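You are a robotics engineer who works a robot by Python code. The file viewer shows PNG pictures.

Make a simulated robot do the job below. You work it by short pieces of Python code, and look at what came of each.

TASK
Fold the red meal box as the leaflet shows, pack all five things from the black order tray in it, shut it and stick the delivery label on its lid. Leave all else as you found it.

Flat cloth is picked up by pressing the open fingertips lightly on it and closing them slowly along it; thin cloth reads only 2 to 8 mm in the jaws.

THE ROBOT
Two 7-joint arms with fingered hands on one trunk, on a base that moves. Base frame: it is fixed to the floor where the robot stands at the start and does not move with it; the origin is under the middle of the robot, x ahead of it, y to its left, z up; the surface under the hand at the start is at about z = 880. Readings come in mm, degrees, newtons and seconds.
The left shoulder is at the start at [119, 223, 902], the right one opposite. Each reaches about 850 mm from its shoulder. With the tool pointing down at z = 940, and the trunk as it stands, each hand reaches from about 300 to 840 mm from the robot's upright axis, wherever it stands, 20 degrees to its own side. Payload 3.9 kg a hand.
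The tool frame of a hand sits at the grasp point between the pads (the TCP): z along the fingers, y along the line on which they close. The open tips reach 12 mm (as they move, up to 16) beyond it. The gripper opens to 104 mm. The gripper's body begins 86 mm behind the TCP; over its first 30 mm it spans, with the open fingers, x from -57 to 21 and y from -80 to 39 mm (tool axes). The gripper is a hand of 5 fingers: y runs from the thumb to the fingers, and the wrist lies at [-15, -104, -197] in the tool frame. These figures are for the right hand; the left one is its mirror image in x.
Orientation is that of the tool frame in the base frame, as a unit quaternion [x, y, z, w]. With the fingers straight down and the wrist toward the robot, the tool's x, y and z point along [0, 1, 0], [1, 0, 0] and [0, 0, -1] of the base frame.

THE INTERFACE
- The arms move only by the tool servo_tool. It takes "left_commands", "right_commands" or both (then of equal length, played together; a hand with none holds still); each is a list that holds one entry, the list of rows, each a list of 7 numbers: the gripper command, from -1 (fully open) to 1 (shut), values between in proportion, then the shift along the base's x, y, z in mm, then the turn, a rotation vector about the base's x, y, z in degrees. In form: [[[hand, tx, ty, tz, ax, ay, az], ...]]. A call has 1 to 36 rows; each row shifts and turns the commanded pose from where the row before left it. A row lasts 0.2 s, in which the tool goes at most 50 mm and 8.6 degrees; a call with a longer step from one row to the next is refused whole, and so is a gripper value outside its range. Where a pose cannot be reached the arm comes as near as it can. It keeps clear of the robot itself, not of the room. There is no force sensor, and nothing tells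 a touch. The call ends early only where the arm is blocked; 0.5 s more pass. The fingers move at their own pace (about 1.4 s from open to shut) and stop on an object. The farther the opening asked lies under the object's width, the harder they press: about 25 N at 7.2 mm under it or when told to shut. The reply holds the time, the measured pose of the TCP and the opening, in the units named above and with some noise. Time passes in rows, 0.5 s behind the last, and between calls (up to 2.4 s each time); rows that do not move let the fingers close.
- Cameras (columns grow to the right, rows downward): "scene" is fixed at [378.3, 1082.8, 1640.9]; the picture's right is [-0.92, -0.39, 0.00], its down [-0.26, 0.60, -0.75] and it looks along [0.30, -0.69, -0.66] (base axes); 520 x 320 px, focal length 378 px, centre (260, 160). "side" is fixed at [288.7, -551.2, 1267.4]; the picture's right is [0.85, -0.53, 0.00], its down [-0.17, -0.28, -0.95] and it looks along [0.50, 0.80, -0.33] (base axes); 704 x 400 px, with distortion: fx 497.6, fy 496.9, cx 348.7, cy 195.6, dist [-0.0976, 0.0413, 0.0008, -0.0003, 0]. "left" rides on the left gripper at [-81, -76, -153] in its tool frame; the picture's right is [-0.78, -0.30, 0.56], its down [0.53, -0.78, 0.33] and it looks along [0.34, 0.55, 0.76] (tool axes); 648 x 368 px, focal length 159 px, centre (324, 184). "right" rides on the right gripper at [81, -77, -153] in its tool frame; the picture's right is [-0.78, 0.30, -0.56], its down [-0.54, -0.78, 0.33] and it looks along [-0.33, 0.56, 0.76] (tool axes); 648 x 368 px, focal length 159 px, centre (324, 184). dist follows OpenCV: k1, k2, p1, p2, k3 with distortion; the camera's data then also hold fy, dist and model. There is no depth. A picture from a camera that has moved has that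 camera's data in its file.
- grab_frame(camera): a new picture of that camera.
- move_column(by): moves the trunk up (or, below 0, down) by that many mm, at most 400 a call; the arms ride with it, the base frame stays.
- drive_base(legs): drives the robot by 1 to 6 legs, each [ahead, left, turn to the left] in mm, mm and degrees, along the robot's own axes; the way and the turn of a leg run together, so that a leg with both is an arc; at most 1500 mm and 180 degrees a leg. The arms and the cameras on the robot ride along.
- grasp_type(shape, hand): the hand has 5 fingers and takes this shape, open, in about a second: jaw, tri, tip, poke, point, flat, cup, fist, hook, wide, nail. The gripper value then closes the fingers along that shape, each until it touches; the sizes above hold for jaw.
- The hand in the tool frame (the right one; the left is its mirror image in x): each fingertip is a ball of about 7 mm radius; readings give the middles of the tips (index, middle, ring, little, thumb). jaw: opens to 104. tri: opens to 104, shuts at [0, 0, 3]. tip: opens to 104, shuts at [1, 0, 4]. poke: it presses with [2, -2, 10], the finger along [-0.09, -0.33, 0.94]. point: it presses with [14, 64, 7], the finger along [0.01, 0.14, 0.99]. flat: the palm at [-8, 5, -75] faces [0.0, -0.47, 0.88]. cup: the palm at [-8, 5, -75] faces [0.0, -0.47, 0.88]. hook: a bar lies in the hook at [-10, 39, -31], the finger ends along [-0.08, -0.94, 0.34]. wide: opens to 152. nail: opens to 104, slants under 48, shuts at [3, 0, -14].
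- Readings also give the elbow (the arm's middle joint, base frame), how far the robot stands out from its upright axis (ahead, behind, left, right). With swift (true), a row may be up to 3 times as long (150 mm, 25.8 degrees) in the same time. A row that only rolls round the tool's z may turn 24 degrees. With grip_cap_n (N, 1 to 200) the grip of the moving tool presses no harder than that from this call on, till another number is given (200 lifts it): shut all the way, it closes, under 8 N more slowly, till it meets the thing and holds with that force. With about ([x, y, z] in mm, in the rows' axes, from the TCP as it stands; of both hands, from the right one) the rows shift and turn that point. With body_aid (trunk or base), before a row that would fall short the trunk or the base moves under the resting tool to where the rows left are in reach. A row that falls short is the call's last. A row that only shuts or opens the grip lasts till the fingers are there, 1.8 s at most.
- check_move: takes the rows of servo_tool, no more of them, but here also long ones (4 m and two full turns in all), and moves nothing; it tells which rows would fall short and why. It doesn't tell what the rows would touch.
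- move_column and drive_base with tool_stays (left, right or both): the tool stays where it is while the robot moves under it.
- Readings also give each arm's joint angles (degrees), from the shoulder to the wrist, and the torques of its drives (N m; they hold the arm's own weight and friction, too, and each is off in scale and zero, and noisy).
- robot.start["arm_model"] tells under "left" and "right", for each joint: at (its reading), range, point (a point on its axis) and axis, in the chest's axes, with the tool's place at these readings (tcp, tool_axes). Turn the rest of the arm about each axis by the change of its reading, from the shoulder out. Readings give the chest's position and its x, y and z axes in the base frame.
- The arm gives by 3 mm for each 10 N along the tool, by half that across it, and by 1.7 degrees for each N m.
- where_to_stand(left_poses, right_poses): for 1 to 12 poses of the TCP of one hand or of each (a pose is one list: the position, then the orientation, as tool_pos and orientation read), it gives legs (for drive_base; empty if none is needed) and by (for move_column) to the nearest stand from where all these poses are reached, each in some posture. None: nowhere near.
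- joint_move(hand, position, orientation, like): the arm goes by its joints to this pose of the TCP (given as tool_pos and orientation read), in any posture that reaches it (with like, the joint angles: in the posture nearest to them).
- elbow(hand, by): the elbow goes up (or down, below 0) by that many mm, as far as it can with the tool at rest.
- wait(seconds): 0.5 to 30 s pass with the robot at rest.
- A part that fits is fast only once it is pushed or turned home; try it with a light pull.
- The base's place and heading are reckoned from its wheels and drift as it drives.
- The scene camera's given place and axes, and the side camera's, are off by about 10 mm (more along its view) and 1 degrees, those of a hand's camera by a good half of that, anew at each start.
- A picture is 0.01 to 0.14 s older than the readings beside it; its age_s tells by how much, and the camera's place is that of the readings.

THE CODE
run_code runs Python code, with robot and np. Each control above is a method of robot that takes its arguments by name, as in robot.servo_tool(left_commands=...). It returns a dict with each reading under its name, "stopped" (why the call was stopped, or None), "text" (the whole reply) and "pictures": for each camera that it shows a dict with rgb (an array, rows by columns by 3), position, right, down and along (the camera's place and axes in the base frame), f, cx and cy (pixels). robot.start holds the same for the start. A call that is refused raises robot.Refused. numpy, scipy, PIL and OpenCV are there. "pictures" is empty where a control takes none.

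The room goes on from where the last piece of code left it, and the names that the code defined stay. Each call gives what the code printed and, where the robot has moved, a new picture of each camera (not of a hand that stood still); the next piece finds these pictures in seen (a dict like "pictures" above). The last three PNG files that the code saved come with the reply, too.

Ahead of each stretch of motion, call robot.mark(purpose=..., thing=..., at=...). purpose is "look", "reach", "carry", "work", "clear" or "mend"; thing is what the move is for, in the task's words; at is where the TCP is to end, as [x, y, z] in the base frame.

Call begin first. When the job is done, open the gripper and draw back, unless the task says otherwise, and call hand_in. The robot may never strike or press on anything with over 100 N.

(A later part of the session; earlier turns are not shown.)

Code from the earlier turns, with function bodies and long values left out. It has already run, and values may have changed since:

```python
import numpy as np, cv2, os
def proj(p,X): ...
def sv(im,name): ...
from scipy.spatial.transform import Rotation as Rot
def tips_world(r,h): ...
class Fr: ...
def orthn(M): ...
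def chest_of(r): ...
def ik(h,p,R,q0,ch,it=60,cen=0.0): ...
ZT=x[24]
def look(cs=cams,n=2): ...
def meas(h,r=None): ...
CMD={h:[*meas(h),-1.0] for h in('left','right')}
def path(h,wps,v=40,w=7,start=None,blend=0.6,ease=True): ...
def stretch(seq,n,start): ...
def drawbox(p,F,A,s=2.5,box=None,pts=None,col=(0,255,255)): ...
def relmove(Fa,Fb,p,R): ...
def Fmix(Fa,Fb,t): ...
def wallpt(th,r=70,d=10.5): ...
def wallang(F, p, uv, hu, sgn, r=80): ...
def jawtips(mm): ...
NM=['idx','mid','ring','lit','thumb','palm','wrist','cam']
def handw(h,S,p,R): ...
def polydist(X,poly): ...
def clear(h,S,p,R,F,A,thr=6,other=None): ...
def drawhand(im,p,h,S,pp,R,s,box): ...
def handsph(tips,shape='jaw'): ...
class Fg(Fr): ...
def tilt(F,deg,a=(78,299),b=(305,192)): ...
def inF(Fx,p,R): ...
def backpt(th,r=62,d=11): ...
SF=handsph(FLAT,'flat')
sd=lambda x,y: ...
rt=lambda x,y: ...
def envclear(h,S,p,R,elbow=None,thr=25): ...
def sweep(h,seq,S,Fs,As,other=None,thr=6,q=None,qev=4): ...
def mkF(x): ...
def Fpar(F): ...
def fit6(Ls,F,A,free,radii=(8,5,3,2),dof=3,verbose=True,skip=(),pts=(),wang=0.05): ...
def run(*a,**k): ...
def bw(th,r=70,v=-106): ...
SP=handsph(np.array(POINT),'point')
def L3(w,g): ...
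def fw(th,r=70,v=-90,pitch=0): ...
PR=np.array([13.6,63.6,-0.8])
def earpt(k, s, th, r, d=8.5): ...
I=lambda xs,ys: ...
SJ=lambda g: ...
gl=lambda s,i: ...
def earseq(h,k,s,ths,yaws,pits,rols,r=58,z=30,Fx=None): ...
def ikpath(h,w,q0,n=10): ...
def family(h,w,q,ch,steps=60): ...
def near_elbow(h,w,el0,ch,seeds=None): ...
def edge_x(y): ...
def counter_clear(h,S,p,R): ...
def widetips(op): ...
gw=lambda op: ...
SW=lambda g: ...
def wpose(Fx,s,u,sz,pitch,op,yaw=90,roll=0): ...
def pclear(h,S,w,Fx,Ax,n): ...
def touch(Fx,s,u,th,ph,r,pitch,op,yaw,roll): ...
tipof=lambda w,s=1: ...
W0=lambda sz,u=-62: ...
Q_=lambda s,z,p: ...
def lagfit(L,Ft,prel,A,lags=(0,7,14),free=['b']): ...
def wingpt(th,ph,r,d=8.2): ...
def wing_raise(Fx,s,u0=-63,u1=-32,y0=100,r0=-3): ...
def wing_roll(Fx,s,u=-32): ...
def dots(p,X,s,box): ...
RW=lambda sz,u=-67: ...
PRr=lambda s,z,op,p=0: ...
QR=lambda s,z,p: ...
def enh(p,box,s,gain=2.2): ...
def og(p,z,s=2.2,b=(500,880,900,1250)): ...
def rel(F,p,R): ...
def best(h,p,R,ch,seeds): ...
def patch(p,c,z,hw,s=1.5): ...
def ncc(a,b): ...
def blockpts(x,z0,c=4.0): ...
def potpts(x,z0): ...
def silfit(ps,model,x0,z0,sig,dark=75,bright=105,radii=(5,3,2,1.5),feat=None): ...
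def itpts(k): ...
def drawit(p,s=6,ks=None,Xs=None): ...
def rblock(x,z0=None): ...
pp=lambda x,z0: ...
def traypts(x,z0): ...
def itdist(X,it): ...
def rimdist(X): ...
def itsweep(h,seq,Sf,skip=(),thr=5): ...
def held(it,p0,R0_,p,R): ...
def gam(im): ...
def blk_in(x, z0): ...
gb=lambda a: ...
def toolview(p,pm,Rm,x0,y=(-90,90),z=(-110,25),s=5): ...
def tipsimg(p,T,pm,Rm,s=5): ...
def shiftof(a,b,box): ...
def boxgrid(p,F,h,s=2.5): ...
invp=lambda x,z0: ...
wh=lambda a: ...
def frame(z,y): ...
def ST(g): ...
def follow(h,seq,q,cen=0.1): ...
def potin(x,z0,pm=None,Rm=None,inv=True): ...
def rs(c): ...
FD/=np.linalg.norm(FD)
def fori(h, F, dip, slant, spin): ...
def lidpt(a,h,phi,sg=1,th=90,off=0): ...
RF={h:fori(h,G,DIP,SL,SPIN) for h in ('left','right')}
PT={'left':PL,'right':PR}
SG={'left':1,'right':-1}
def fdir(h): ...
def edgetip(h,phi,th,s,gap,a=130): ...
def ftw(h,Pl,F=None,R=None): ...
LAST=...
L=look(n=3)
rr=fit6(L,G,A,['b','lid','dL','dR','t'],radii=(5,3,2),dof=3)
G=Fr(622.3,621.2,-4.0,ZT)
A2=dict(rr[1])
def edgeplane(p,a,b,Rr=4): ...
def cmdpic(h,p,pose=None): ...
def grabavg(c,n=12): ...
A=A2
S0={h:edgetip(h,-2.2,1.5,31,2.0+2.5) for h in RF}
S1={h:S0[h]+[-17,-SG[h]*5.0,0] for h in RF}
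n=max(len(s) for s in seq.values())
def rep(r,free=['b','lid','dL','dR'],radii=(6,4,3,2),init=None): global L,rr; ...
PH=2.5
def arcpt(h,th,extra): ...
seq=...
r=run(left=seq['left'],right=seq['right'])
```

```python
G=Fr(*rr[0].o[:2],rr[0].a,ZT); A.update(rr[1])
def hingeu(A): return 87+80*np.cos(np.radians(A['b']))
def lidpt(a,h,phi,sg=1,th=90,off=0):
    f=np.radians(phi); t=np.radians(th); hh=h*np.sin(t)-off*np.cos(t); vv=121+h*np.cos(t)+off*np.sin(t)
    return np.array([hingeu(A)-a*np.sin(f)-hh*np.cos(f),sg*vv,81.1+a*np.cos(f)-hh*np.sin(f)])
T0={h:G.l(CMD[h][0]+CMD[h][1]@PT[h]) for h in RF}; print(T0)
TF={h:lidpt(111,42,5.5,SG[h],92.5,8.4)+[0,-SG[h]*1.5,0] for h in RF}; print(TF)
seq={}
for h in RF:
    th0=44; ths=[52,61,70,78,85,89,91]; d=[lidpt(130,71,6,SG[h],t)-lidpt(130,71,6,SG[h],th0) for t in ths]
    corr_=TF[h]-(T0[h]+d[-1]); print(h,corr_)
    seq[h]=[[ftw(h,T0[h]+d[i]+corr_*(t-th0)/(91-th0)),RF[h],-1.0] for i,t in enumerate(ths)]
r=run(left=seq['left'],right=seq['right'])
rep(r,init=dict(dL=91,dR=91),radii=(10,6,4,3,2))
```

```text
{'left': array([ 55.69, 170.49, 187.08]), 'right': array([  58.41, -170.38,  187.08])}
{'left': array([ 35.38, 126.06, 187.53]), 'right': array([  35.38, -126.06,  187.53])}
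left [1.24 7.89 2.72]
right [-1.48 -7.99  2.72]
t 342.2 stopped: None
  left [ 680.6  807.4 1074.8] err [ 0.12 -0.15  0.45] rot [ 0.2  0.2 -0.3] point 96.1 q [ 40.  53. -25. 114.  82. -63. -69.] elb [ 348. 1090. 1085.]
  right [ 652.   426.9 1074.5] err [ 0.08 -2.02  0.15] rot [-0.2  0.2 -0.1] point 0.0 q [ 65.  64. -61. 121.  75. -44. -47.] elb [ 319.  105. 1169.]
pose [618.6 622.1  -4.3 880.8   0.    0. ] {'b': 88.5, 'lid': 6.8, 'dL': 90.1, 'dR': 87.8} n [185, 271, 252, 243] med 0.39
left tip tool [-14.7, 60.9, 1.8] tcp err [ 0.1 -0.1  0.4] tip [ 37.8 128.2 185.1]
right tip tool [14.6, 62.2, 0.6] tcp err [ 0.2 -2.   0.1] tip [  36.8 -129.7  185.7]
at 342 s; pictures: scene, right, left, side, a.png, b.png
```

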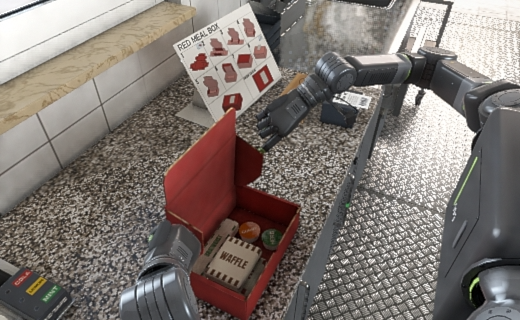

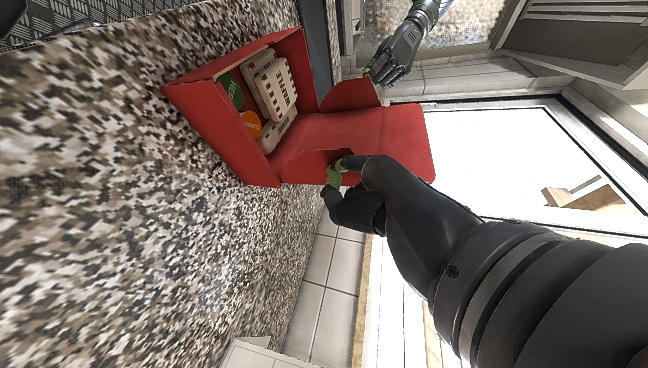

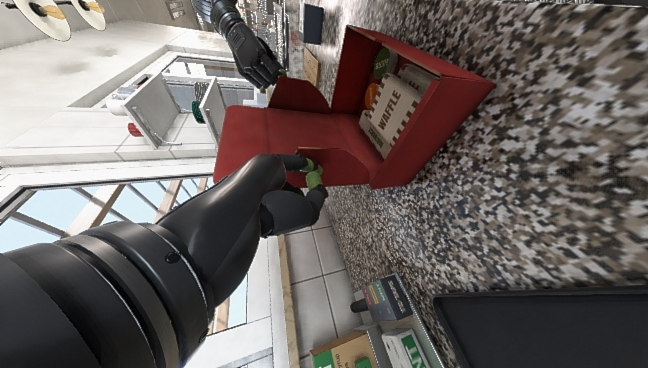

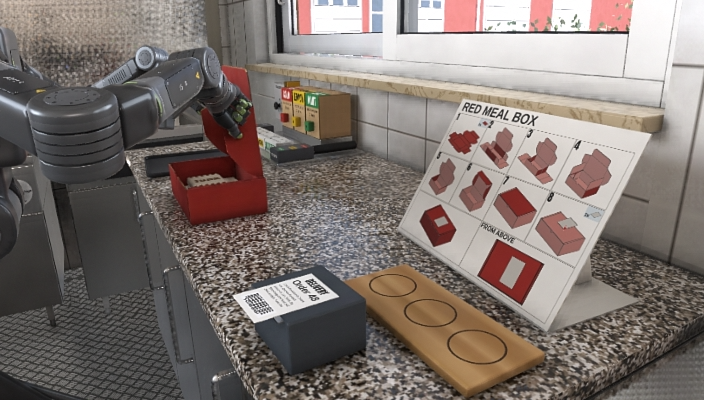

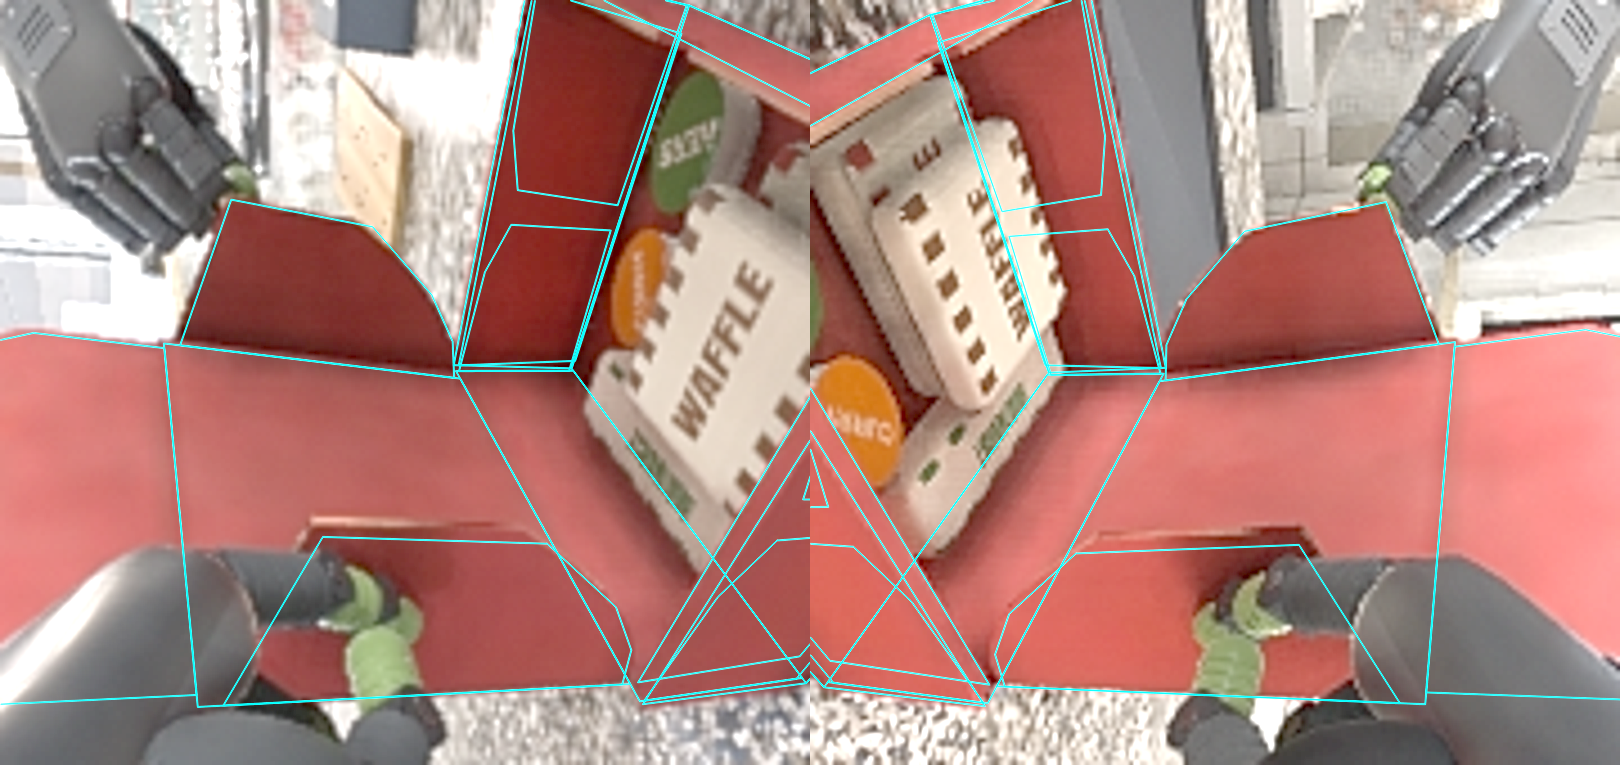

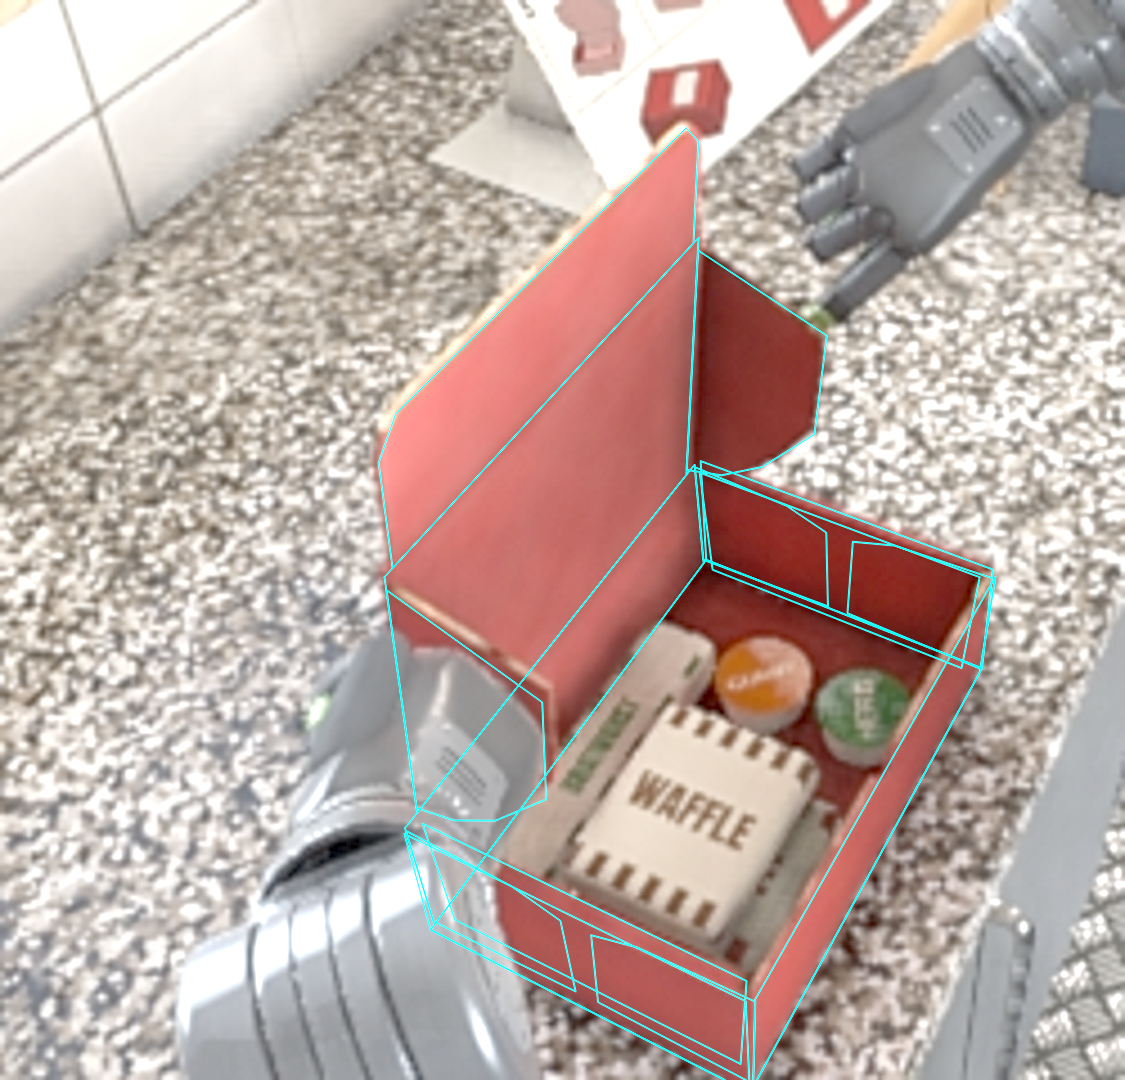

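```python
G=Fr(*rr[0].o[:2],rr[0].a,ZT); A.update(rr[1]); A.update(dL=93,dR=92)
T0={h:G.l(CMD[h][0]+CMD[h][1]@PT[h]) for h in RF}; print(T0)
HU=hingeu(A)
def pull(h,dphi):
    d=T0[h][[0,2]]-[HU,81.1]; R_=np.hypot(*d)-2.0*min(1,dphi/6)-5.0*dphi/52; an=np.arctan2(-d[0],d[1])+np.radians(dphi)+2.0*min(1,dphi/10)/R_
    return np.array([HU-R_*np.sin(an),T0[h][1],81.1+R_*np.cos(an)])
full={h:[[ftw(h,pull(h,d)),RF[h],-1.0] for d in (2.5,7,13,19,24,26, 29,35,41,47,51,52.5)] for h in RF}
ds=(2.5,7,13,19,24,26, 29,35,41,47,51,52.5)
for h in RF: sweep(h,full[h],SP,G,lambda i:dict(A,lid=6.8+ds[i]),thr=-2,qev=3)
robot.mark(purpose='work',thing='lid of the red meal box, with its dust flaps',at=list(map(float,full['left'][-1][0])))
r=run(left=full['left'][:6],right=full['right'][:6])
rep(r,init=dict(lid=32),radii=(10,6,4,3,2))
```

```text
{'left': array([ 36.96, 125.7 , 187.53]), 'right': array([  36.16, -126.42,  187.53])}
0 [ 676.  808. 1071.] [ 40.  55. -27. 114.  83. -60. -69.]  idx-dL:-2 
1 [ 668.  808. 1064.]   idx-dL:-2 
2 [ 658.  809. 1056.]   idx-dL:-2 
3 [ 650.  810. 1047.] [ 35.  62. -29. 119.  83. -52. -68.]  idx-dL:-2 
4 [ 644.  810. 1040.]   idx-dL:-2 
5 [ 642.  810. 1036.]   idx-dL:-2 
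6 [ 638.  811. 1031.] [ 32.  65. -31. 121.  83. -47. -68.]  idx-dL:-2 
7 [ 633.  811. 1021.]   idx-dL:-3 
8 [ 628.  811. 1010.]   idx-dL:-3 
9 [625. 812. 999.] [ 27.  67. -33. 123.  81. -41. -69.]  idx-dL:-3 
10 [624. 812. 991.]   idx-dL:-3 
11 [623. 812. 988.] [ 26.  67. -34. 122.  80. -39. -70.]  idx-dL:-3 
0 [ 647.  429. 1071.] [ 62.  63. -59. 122.  74. -44. -46.]  idx-dR:-2 
1 [ 640.  430. 1064.]   idx-dR:-2 
2 [ 630.  431. 1056.]   idx-dR:-2 
3 [ 622.  431. 1047.] [ 54.  66. -55. 127.  68. -43. -43.]  idx-dR:-2 
4 [ 615.  432. 1039.]   idx-dR:-2 
5 [ 613.  432. 1036.]   idx-dR:-2 
6 [ 610.  432. 1031.] [ 49.  66. -53. 129.  65. -42. -43.]  idx-dR:-2 
7 [ 604.  432. 1020.]   idx-dR:-2 
8 [ 600.  433. 1009.]   idx-dR:-3 
9 [597. 433. 998.] [ 41.  67. -52. 130.  58. -38. -42.]  idx-dR:-3 
10 [595. 433. 990.]   idx-dR:-3 
11 [595. 433. 987.] [ 38.  66. -51. 130.  57. -37. -42.]  idx-dR:-3 
t 344.2 stopped: None
  left [ 640.7  809.6 1038.8] err [-0.85 -0.86  2.44] rot [ 0.   0.2 -0.4] point 0.0 q [ 28.  58. -22. 121.  81. -55. -68.] elb [ 300. 1111. 1079.]
  right [ 613.1  431.2 1036.4] err [ 0.   -0.62  0.38] rot [-0.1  0.3 -0.1] point 0.0 q [ 58.  68. -62. 128.  66. -39. -41.] elb [ 291.   96. 1163.]
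pose [619.1 623.1  -4.3 880.8   0.    0. ] {'b': 82.3, 'lid': 38.9, 'dL': 135.6, 'dR': 135.8} n [108, 191, 203, 190] med 0.46
left tip tool [-13.9, 63.3, 0.2] tcp err [-0.8 -0.9  2.4] tip [ -3.5 124.1 151.1]
right tip tool [14.4, 63.2, 0.4] tcp err [ 0.  -0.6  0.4] tip [  -2.7 -128.4  148.1]
at 344 s; pictures: scene, right, left, side, a.png, b.png
```

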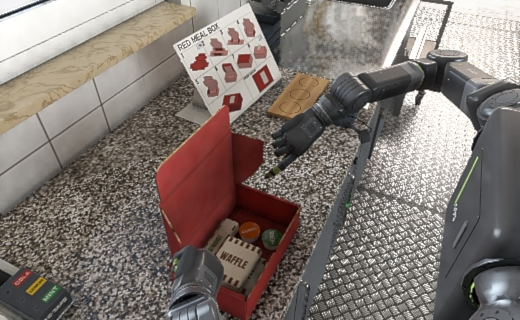

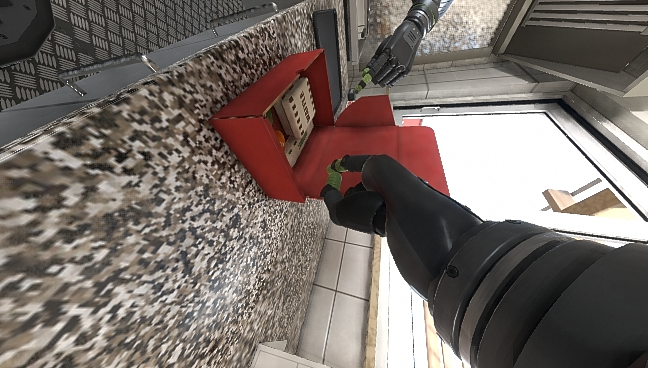

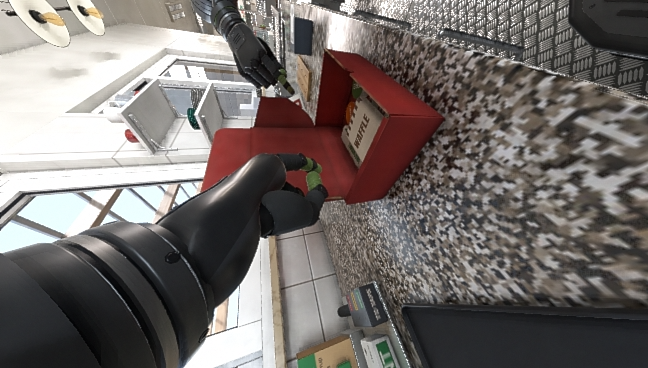

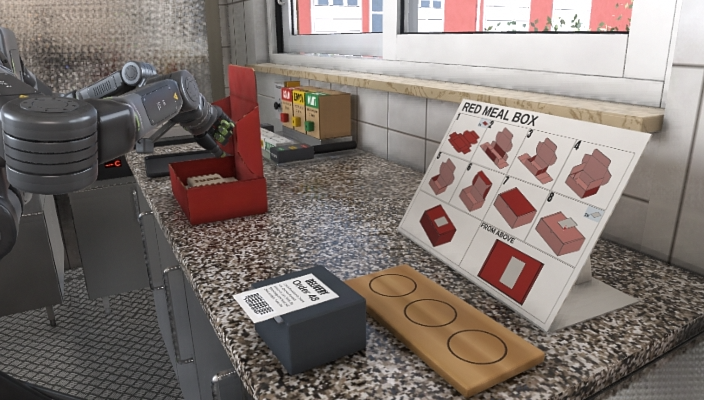

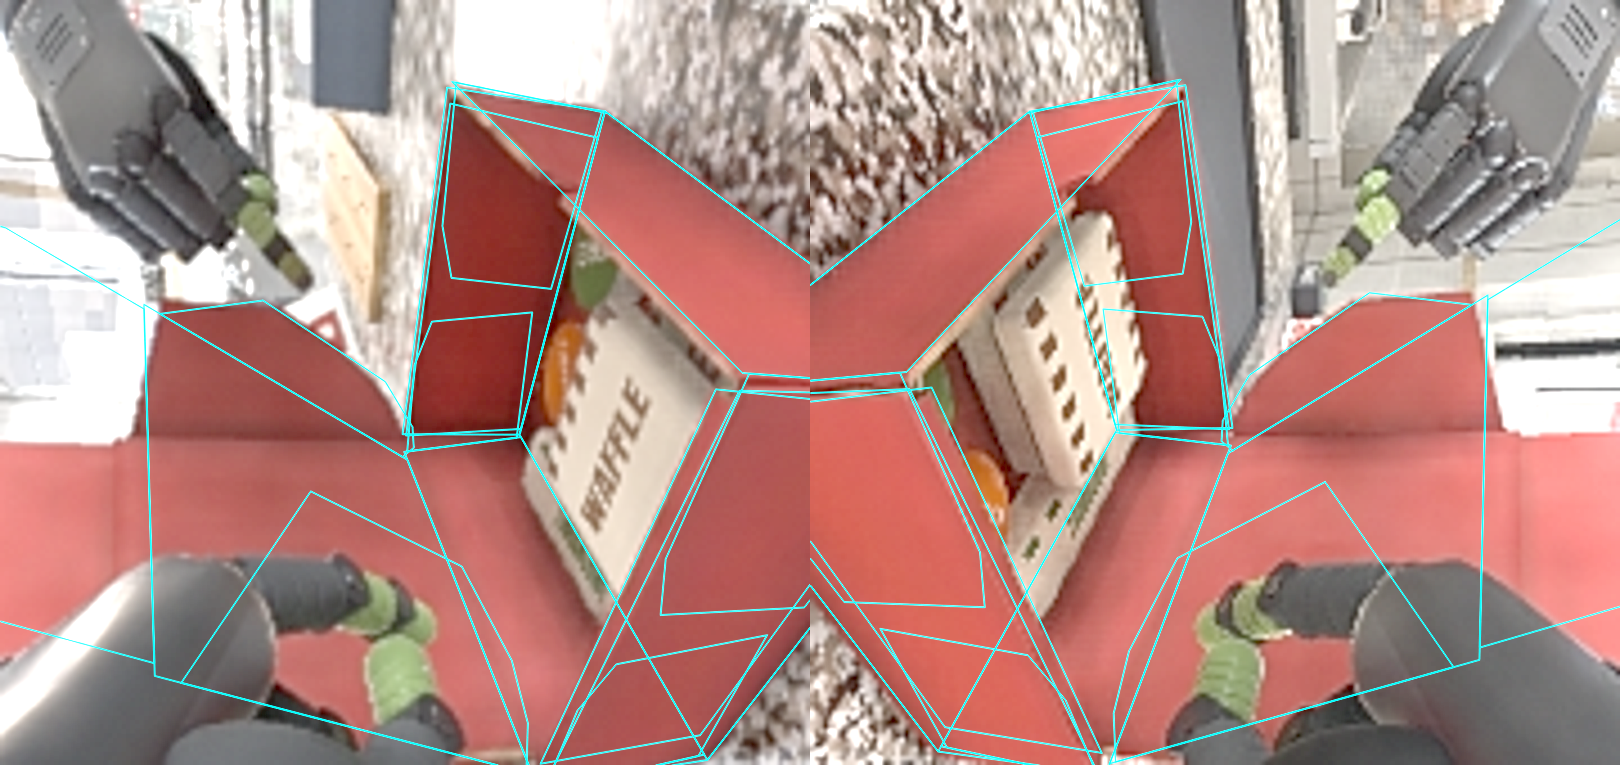

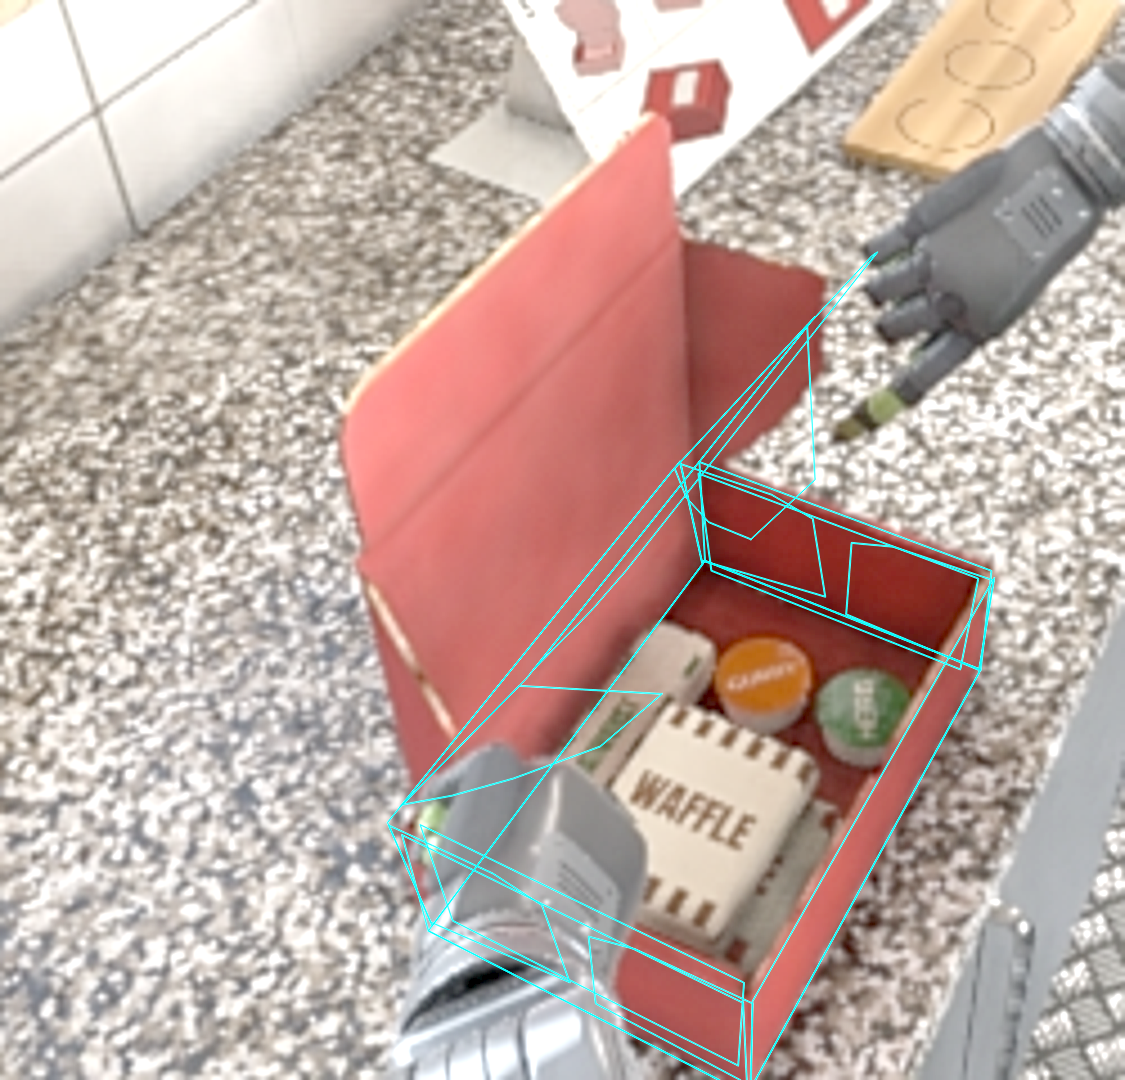

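```python
rr=fit6(L,G,dict(A,b=87,lid=4,dL=62,dR=62,t=0),['b','lid','dL','dR','t'],radii=(12,8,5,3,2),dof=3)
sv(drawbox(L['left'],rr[0],rr[1],s=2.2),'a.png'); sv(drawbox(L['right'],rr[0],rr[1],s=2.2),'b.png')
sv(gam(drawbox(L['scene'],rr[0],rr[1],s=4.5,box=(80,80,330,320)).astype(float)),'c.png')
print(LAST['text'])
```

```text
pose [619.1 622.3  -4.3 880.8   0.    0. ] {'b': 89.0, 'lid': 2.4, 'dL': 68.2, 'dR': 57.7, 't': -0.9} n [209, 283, 232, 218] med 0.38
time_s: 344.2
left_tool_pos: [640.7, 809.6, 1038.8]
left_orientation: [0.926, -0.034, 0.375, 0.039]
left_opening: 0.0
left_shape: point
left_fingertips: [[-13.9, 63.3, 0.2], [9.7, -6.8, -57.8], [24.2, -10.1, -63.6], [37.1, -10.1, -67.8], [-16.9, 30.9, -26.7]]
left_joint angles: [28.1, 58.2, -22.1, 121.1, 80.6, -55.3, -68.4]
left_joint torques: [13.31, 9.61, 4.79, 3.09, 0.17, 1.09, 0.07]
left_elbow: [300.5, 1111.4, 1079.0]
right_tool_pos: [613.1, 431.2, 1036.4]
right_orientation: [0.035, 0.926, 0.01, 0.376]
right_opening: 0.0
right_shape: point
right_fingertips: [[14.4, 63.2, 0.4], [-9.8, -7.1, -57.1], [-25.3, -10.0, -61.5], [-37.4, -9.9, -66.0], [17.5, 30.7, -26.4]]
right_joint angles: [57.5, 68.1, -62.1, 128.1, 66.0, -38.8, -40.9]
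right_joint torques: [10.75, 3.8, 6.98, 1.69, 0.19, 0.75, -0.05]
right_elbow: [290.9, 95.8, 1162.9]
left joints allow a turn about the tool's z of: [210.0, -100.0]
right joints allow a turn about the tool's z of: [160.0, -230.0]
trunk travel left (down, up): [-343.0, 49.0]
robot x, y, heading: [174.7, 620.2, -1.9]
stands out: [473.0, 339.0, 578.0, 593.0]
chest position: [147.0, 619.3, 1230.3]
chest axes: [[0.9993, -0.0356, -0.0096], [0.0356, 0.9994, 0.0], [0.0096, -0.0003, 1.0]]
at 344 s; pictures: a.png, b.png, c.png
```

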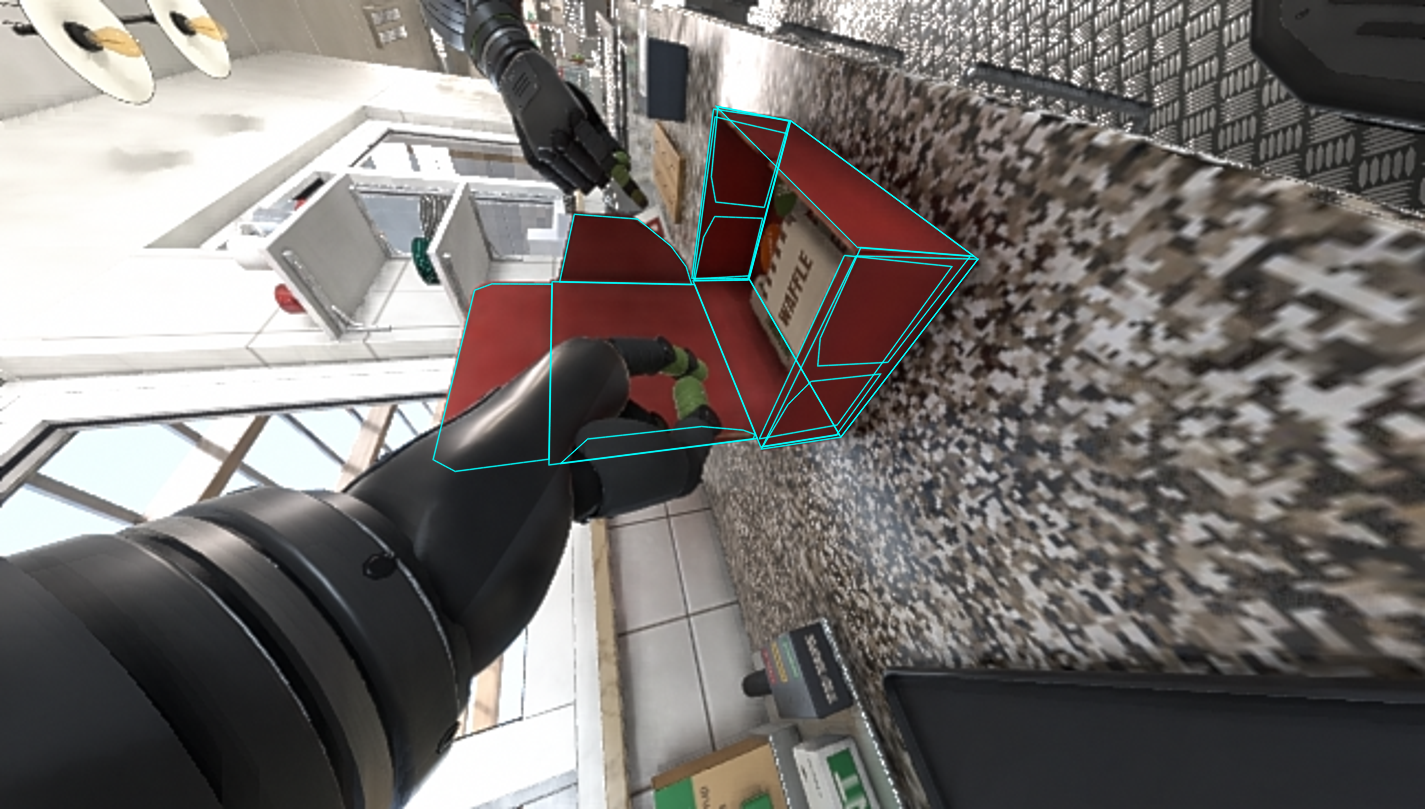

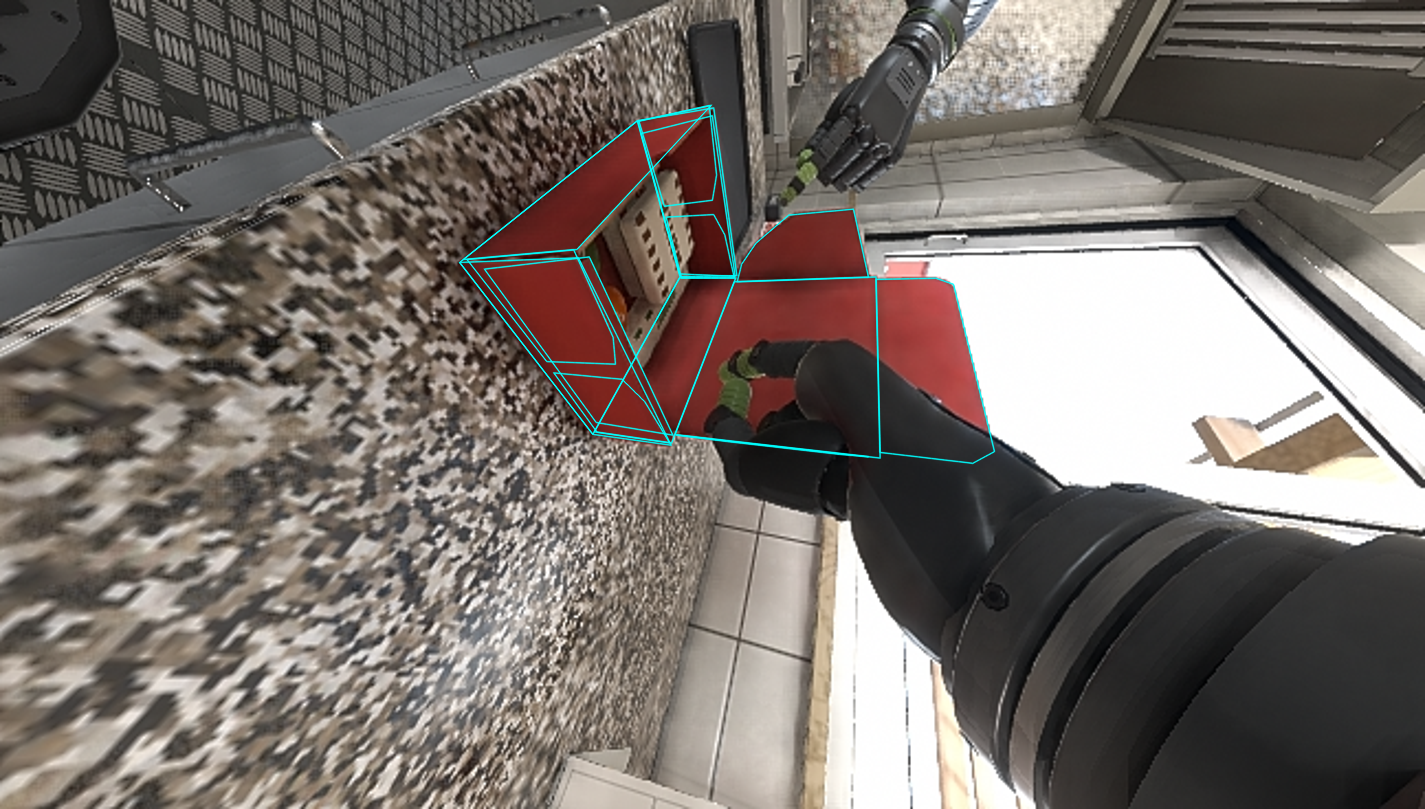

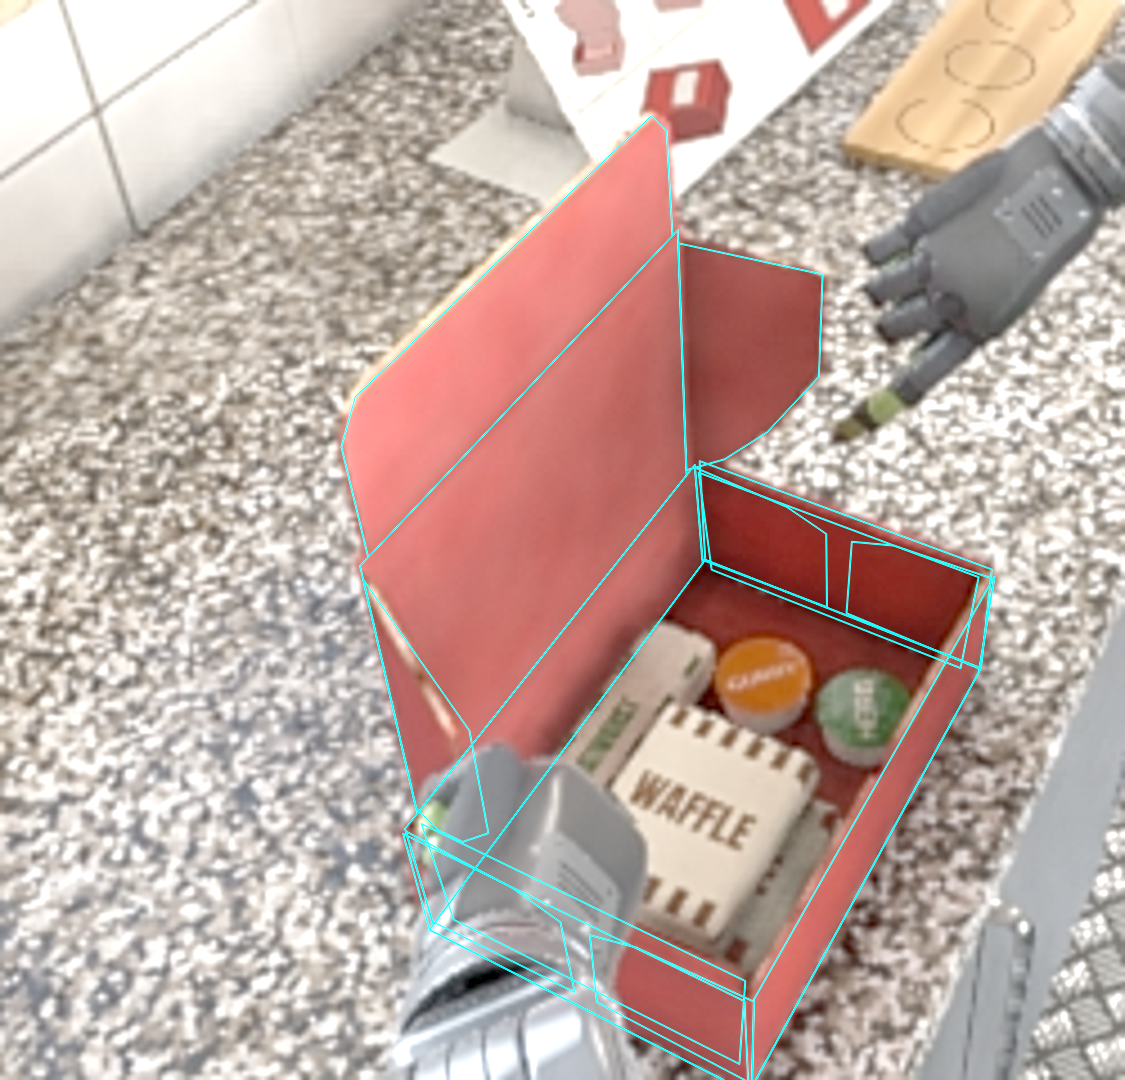

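```python
G=Fr(*rr[0].o[:2],rr[0].a,ZT); A.update(rr[1]); A.update(dL=63,dR=58,t=0)
ch=chest_of(LAST); qL=np.array(LAST['left_joint angles']); qR=np.array(LAST['right_joint angles'])
for slant in (10,25,40):
  for spin in (90,105,120):
    o=[]; q=qR
    for P,dip in (([100,-70,326],20),([55,-70,305],5),([25,-70,255],0),([25,-70,255],20)):
        R=fori('right',G,dip,slant,spin); q,e,a=ik('right',G.w(P)-R@PR,R,q,ch,it=40,cen=0.2); o.append(('X' if e>2 else '')+str(q.astype(int).tolist()).replace(' ',''))
    print(slant,spin,' '.join(o))
print([ (NM[k],SF[SF[:,4]==k][-1,:3].round(0).tolist(),SF[SF[:,4]==k][0,:3].round(0).tolist()) for k in range(5)])
# flap grip: fingers behind the lid, thumb on the flap
def gripR(h,F,phi,hd,tilt=0):
    sg=-SG[h]; y=np.array([np.cos(np.radians(hd)),sg*np.sin(np.radians(hd)),0]); z=np.array([-np.sin(np.radians(hd)),sg*np.cos(np.radians(hd)),0])
    R=frame(z,y); R=Rot.from_rotvec(y*np.radians(-sg*tilt)).as_matrix()@R
    return F.R@Rot.from_euler('y',-phi,degrees=True).as_matrix()@R
for hd in (20,35):
  for tilt in (0,20,40):
    out=[]
    for h,q in (('right',qR),('left',qL)):
        o=[]
        for phi in (0,30,58):
            R=gripR(h,G,phi,hd,tilt); P=lidpt(128,24,phi,SG[h]); P[1]=SG[h]*110
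            q,e,a=ik(h,G.w(P),R,q,ch,it=40,cen=0.2); o.append(('X' if e>2 else '')+str(q[[1,3,4,5,6]].astype(int).tolist()).replace(' ',''))
        out.append(' '.join(o))
    print(hd,tilt,(G.R.T@gripR('right',G,0,hd,tilt))[:,2].round(2),' | '.join(out))
```

```text
10 90 [74,48,-55,117,55,-49,-47] [56,53,-50,132,25,-41,-36] [36,53,-45,137,4,-35,-32] [58,54,-52,134,39,-50,-36]
10 105 [82,45,-58,112,64,-56,-62] [68,52,-56,131,36,-49,-50] [51,54,-53,138,15,-46,-46] [70,52,-58,131,49,-56,-49]
10 120 [90,41,-63,108,69,-63,-75] [80,50,-63,130,43,-57,-61] [65,52,-62,139,23,-57,-56] [81,48,-65,128,57,-63,-61]
25 90 [70,47,-48,105,84,-46,-81] [57,57,-49,121,68,-23,-76] [44,60,-50,126,43,-11,-62] [65,60,-58,124,71,-32,-67]
25 105 [77,44,-50,102,85,-55,-92] [64,55,-51,121,70,-34,-85] [54,61,-55,129,48,-21,-73] [70,56,-58,122,76,-43,-80]
25 120 [84,41,-55,100,85,-62,-101] [74,53,-56,122,69,-43,-92] [64,59,-60,131,49,-33,-81] [77,52,-61,121,76,-53,-88]
40 90 [64,35,-32,90,99,-63,-109] [41,33,-15,107,95,-56,-118] [26,28,-8,113,95,-55,-129] [44,40,-24,111,93,-60,-104]
40 105 [71,35,-38,88,98,-68,-117] [49,38,-23,108,94,-57,-123] [32,37,-16,116,92,-52,-131] [54,43,-33,110,93,-62,-111]
40 120 [79,35,-45,88,97,-71,-125] [59,43,-34,110,92,-56,-127] [44,47,-30,119,89,-46,-132] [65,45,-43,110,92,-64,-117]
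[('idx', [11.0, 93.0, -20.0], [10.0, 30.0, -70.0]), ('mid', [-11.0, 103.0, -16.0], [-10.0, 32.0, -71.0]), ('ring', [-32.0, 90.0, -18.0], [-28.0, 28.0, -73.0]), ('lit', [-53.0, 73.0, -33.0], [-46.0, 21.0, -78.0]), ('thumb', [47.0, 53.0, -46.0], [12.0, -25.0, -95.0])]
20 0 [-0.34  0.94  0.  ] [27,86,111,-59,23] [19,94,110,-66,-9] [15,91,117,-74,-46] | [24,76,110,-73,19] [20,84,114,-76,-12] [18,82,121,-84,-47]
20 20 [-0.32  0.88 -0.34] [38,91,104,-55,27] [32,108,98,-50,-1] [20,108,106,-55,-46] | [33,82,104,-70,20] [30,99,104,-63,-8] [21,100,111,-67,-48]
20 40 [-0.26  0.72 -0.64] [44,97,92,-56,36] [55,120,69,-28,30] [56,123,41,1,20] | [40,89,94,-69,23] [47,113,89,-45,3] [27,116,99,-45,-48]
35 0 [-0.57  0.82  0.  ] [23,68,117,-78,14] [23,84,113,-77,-9] [24,90,114,-76,-41] | [21,56,115,-90,10] [24,74,117,-87,-14] [26,81,119,-86,-44]
35 20 [-0.54  0.77 -0.34] [30,75,111,-74,13] [33,98,103,-64,-6] [30,108,102,-59,-39] | [28,64,111,-86,7] [33,89,109,-75,-13] [30,99,109,-70,-45]
35 40 [-0.44  0.63 -0.64] [37,83,103,-70,15] [47,112,88,-48,5] [51,123,84,-22,-25] | [34,74,104,-80,6] [44,105,98,-60,-8] [37,115,97,-49,-44]
at 344 s; pictures: none, as the robot has not moved
```

```python
import inspect
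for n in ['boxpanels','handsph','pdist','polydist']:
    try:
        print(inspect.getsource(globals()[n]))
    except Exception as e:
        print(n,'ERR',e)
print(SP, PT, SG, FD)
L=look(n=3)
sv(gam(drawbox(L['scene'],None,A,s=3,box=(0,40,420,320)).astype(float)),'a.png')
sv(gam(drawbox(L['side'],None,A,s=2).astype(float)),'b.png')
sv(np.concatenate([gam(drawbox(L[h],None,A,s=1.7).astype(float)) for h in ('left','right')],0),'c.png')
```

```text
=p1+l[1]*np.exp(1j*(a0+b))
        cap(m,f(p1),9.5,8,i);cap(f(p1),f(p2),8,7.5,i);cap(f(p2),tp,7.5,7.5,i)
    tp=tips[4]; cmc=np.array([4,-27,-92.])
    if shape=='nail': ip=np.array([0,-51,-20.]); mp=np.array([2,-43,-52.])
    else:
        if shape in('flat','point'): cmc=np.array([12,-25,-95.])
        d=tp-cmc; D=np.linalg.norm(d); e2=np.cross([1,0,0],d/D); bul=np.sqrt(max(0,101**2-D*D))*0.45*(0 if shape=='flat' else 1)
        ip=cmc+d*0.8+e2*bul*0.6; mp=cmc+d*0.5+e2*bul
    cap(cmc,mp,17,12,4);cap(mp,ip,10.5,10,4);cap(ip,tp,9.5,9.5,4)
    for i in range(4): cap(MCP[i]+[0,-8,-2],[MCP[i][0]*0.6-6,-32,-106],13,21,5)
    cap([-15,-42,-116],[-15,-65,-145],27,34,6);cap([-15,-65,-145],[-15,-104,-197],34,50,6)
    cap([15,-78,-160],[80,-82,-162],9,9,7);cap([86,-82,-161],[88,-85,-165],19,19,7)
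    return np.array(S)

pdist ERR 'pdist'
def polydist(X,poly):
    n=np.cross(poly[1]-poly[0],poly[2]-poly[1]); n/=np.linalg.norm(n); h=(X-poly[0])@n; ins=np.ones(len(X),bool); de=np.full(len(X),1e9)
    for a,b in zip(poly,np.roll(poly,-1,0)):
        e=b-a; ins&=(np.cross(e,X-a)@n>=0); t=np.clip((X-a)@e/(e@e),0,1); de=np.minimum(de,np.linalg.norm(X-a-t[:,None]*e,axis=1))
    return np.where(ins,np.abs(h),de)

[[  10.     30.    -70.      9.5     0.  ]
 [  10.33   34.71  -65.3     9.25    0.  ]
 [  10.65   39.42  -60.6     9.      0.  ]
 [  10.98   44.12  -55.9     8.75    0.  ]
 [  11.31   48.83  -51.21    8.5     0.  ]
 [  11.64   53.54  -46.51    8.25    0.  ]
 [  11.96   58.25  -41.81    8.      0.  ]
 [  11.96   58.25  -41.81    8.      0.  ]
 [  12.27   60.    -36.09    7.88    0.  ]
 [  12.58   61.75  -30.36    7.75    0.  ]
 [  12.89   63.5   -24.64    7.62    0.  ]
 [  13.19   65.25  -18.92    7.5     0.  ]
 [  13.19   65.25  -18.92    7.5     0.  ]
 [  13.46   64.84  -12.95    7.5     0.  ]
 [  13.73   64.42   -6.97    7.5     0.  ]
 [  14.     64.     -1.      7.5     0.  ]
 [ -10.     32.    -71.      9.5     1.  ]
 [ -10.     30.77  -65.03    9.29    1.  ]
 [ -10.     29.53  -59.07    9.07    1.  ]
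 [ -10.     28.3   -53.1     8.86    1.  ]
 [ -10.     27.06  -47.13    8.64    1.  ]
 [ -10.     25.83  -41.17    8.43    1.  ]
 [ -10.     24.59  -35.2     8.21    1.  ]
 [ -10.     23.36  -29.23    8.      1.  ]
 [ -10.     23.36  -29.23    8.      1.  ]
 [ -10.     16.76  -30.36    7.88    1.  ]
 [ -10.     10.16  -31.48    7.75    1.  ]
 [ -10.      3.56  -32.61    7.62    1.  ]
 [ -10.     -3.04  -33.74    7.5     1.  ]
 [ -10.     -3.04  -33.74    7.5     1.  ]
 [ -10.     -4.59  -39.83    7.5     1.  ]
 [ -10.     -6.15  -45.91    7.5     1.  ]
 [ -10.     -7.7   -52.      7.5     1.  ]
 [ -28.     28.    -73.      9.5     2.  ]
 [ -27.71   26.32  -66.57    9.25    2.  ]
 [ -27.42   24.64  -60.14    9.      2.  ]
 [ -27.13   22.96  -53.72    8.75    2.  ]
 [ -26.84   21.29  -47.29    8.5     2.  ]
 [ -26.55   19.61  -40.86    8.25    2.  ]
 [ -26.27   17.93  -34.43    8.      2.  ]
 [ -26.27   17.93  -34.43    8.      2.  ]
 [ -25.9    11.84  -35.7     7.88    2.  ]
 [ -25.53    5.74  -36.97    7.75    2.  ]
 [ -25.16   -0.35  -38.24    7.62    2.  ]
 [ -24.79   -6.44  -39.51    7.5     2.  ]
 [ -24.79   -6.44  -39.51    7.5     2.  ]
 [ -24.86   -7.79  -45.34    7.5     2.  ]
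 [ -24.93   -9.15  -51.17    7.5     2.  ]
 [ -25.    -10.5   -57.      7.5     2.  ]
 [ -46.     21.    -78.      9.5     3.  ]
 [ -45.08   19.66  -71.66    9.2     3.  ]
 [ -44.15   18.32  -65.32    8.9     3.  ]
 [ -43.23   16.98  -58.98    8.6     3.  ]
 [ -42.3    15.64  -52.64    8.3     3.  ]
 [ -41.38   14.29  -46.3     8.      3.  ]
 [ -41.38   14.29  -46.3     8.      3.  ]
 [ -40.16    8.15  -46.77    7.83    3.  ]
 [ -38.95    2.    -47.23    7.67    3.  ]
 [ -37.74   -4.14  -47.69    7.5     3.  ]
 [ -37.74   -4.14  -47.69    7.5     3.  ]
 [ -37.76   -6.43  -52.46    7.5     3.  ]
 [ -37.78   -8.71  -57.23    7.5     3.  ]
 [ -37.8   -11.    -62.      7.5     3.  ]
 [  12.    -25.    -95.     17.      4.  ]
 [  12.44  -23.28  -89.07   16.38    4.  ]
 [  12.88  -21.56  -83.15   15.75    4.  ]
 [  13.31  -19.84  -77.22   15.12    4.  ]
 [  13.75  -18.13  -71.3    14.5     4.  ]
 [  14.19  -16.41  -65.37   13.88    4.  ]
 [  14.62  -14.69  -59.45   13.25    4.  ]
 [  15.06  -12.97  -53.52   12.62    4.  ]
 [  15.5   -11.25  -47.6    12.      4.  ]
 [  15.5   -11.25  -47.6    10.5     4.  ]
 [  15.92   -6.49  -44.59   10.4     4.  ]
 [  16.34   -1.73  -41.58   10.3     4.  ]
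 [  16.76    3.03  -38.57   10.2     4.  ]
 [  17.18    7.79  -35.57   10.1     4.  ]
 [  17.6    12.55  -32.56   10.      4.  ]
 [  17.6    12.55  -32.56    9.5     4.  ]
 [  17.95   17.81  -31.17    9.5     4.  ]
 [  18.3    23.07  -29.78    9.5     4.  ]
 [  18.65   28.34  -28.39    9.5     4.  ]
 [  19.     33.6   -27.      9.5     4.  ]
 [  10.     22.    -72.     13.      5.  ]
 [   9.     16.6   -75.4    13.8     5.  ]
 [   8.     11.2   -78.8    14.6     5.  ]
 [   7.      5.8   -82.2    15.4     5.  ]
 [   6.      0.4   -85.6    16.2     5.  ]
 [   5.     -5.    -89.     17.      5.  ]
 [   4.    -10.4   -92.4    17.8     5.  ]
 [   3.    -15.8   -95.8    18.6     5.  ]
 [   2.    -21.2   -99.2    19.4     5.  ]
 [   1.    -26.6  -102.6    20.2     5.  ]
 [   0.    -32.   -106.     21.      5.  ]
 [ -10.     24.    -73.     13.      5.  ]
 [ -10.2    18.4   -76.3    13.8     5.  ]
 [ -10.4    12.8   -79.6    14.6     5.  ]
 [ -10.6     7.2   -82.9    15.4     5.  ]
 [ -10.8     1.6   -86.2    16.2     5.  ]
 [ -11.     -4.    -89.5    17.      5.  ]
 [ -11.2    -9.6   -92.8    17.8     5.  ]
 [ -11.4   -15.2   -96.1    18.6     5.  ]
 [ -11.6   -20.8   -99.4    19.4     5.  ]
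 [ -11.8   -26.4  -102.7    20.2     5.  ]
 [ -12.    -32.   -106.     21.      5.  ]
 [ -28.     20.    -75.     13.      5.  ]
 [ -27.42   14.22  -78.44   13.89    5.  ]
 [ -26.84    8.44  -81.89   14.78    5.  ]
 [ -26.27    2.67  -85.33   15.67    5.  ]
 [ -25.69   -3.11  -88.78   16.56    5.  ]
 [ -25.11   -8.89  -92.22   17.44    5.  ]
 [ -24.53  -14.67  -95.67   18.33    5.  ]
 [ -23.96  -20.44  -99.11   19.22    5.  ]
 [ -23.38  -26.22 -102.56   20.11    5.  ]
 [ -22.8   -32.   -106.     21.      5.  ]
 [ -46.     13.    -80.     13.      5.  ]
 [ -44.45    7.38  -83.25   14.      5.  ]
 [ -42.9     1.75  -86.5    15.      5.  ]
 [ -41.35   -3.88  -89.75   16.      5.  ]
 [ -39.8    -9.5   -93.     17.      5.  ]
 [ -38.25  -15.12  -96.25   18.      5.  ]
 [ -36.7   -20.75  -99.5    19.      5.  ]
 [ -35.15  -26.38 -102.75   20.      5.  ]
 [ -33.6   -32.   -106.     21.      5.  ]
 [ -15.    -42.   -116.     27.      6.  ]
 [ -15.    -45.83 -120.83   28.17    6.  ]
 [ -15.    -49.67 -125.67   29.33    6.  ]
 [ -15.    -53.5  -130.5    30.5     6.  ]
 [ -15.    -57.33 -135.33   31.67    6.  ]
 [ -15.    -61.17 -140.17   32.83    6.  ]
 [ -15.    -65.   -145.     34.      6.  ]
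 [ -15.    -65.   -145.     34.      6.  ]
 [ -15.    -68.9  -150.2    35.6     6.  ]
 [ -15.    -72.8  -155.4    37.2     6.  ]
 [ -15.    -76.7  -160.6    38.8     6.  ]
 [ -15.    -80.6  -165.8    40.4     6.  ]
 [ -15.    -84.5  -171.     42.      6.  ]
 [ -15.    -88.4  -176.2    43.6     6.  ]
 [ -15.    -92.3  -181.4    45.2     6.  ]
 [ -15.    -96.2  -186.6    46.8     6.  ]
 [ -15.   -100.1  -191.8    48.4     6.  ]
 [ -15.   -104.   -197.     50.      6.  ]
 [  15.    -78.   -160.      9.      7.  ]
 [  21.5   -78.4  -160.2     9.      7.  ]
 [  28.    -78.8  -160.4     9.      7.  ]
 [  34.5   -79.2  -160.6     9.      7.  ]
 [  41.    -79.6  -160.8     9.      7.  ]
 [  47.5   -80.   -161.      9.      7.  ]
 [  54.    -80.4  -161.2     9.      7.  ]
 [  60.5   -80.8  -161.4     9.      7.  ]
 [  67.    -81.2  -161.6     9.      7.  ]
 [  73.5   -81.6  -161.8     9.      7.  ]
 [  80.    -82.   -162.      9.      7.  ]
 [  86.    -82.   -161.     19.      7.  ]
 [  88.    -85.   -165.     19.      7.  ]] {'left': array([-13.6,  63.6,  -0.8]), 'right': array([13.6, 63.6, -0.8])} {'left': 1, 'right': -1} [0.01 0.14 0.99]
at 344 s; pictures: a.png, b.png, c.png
```

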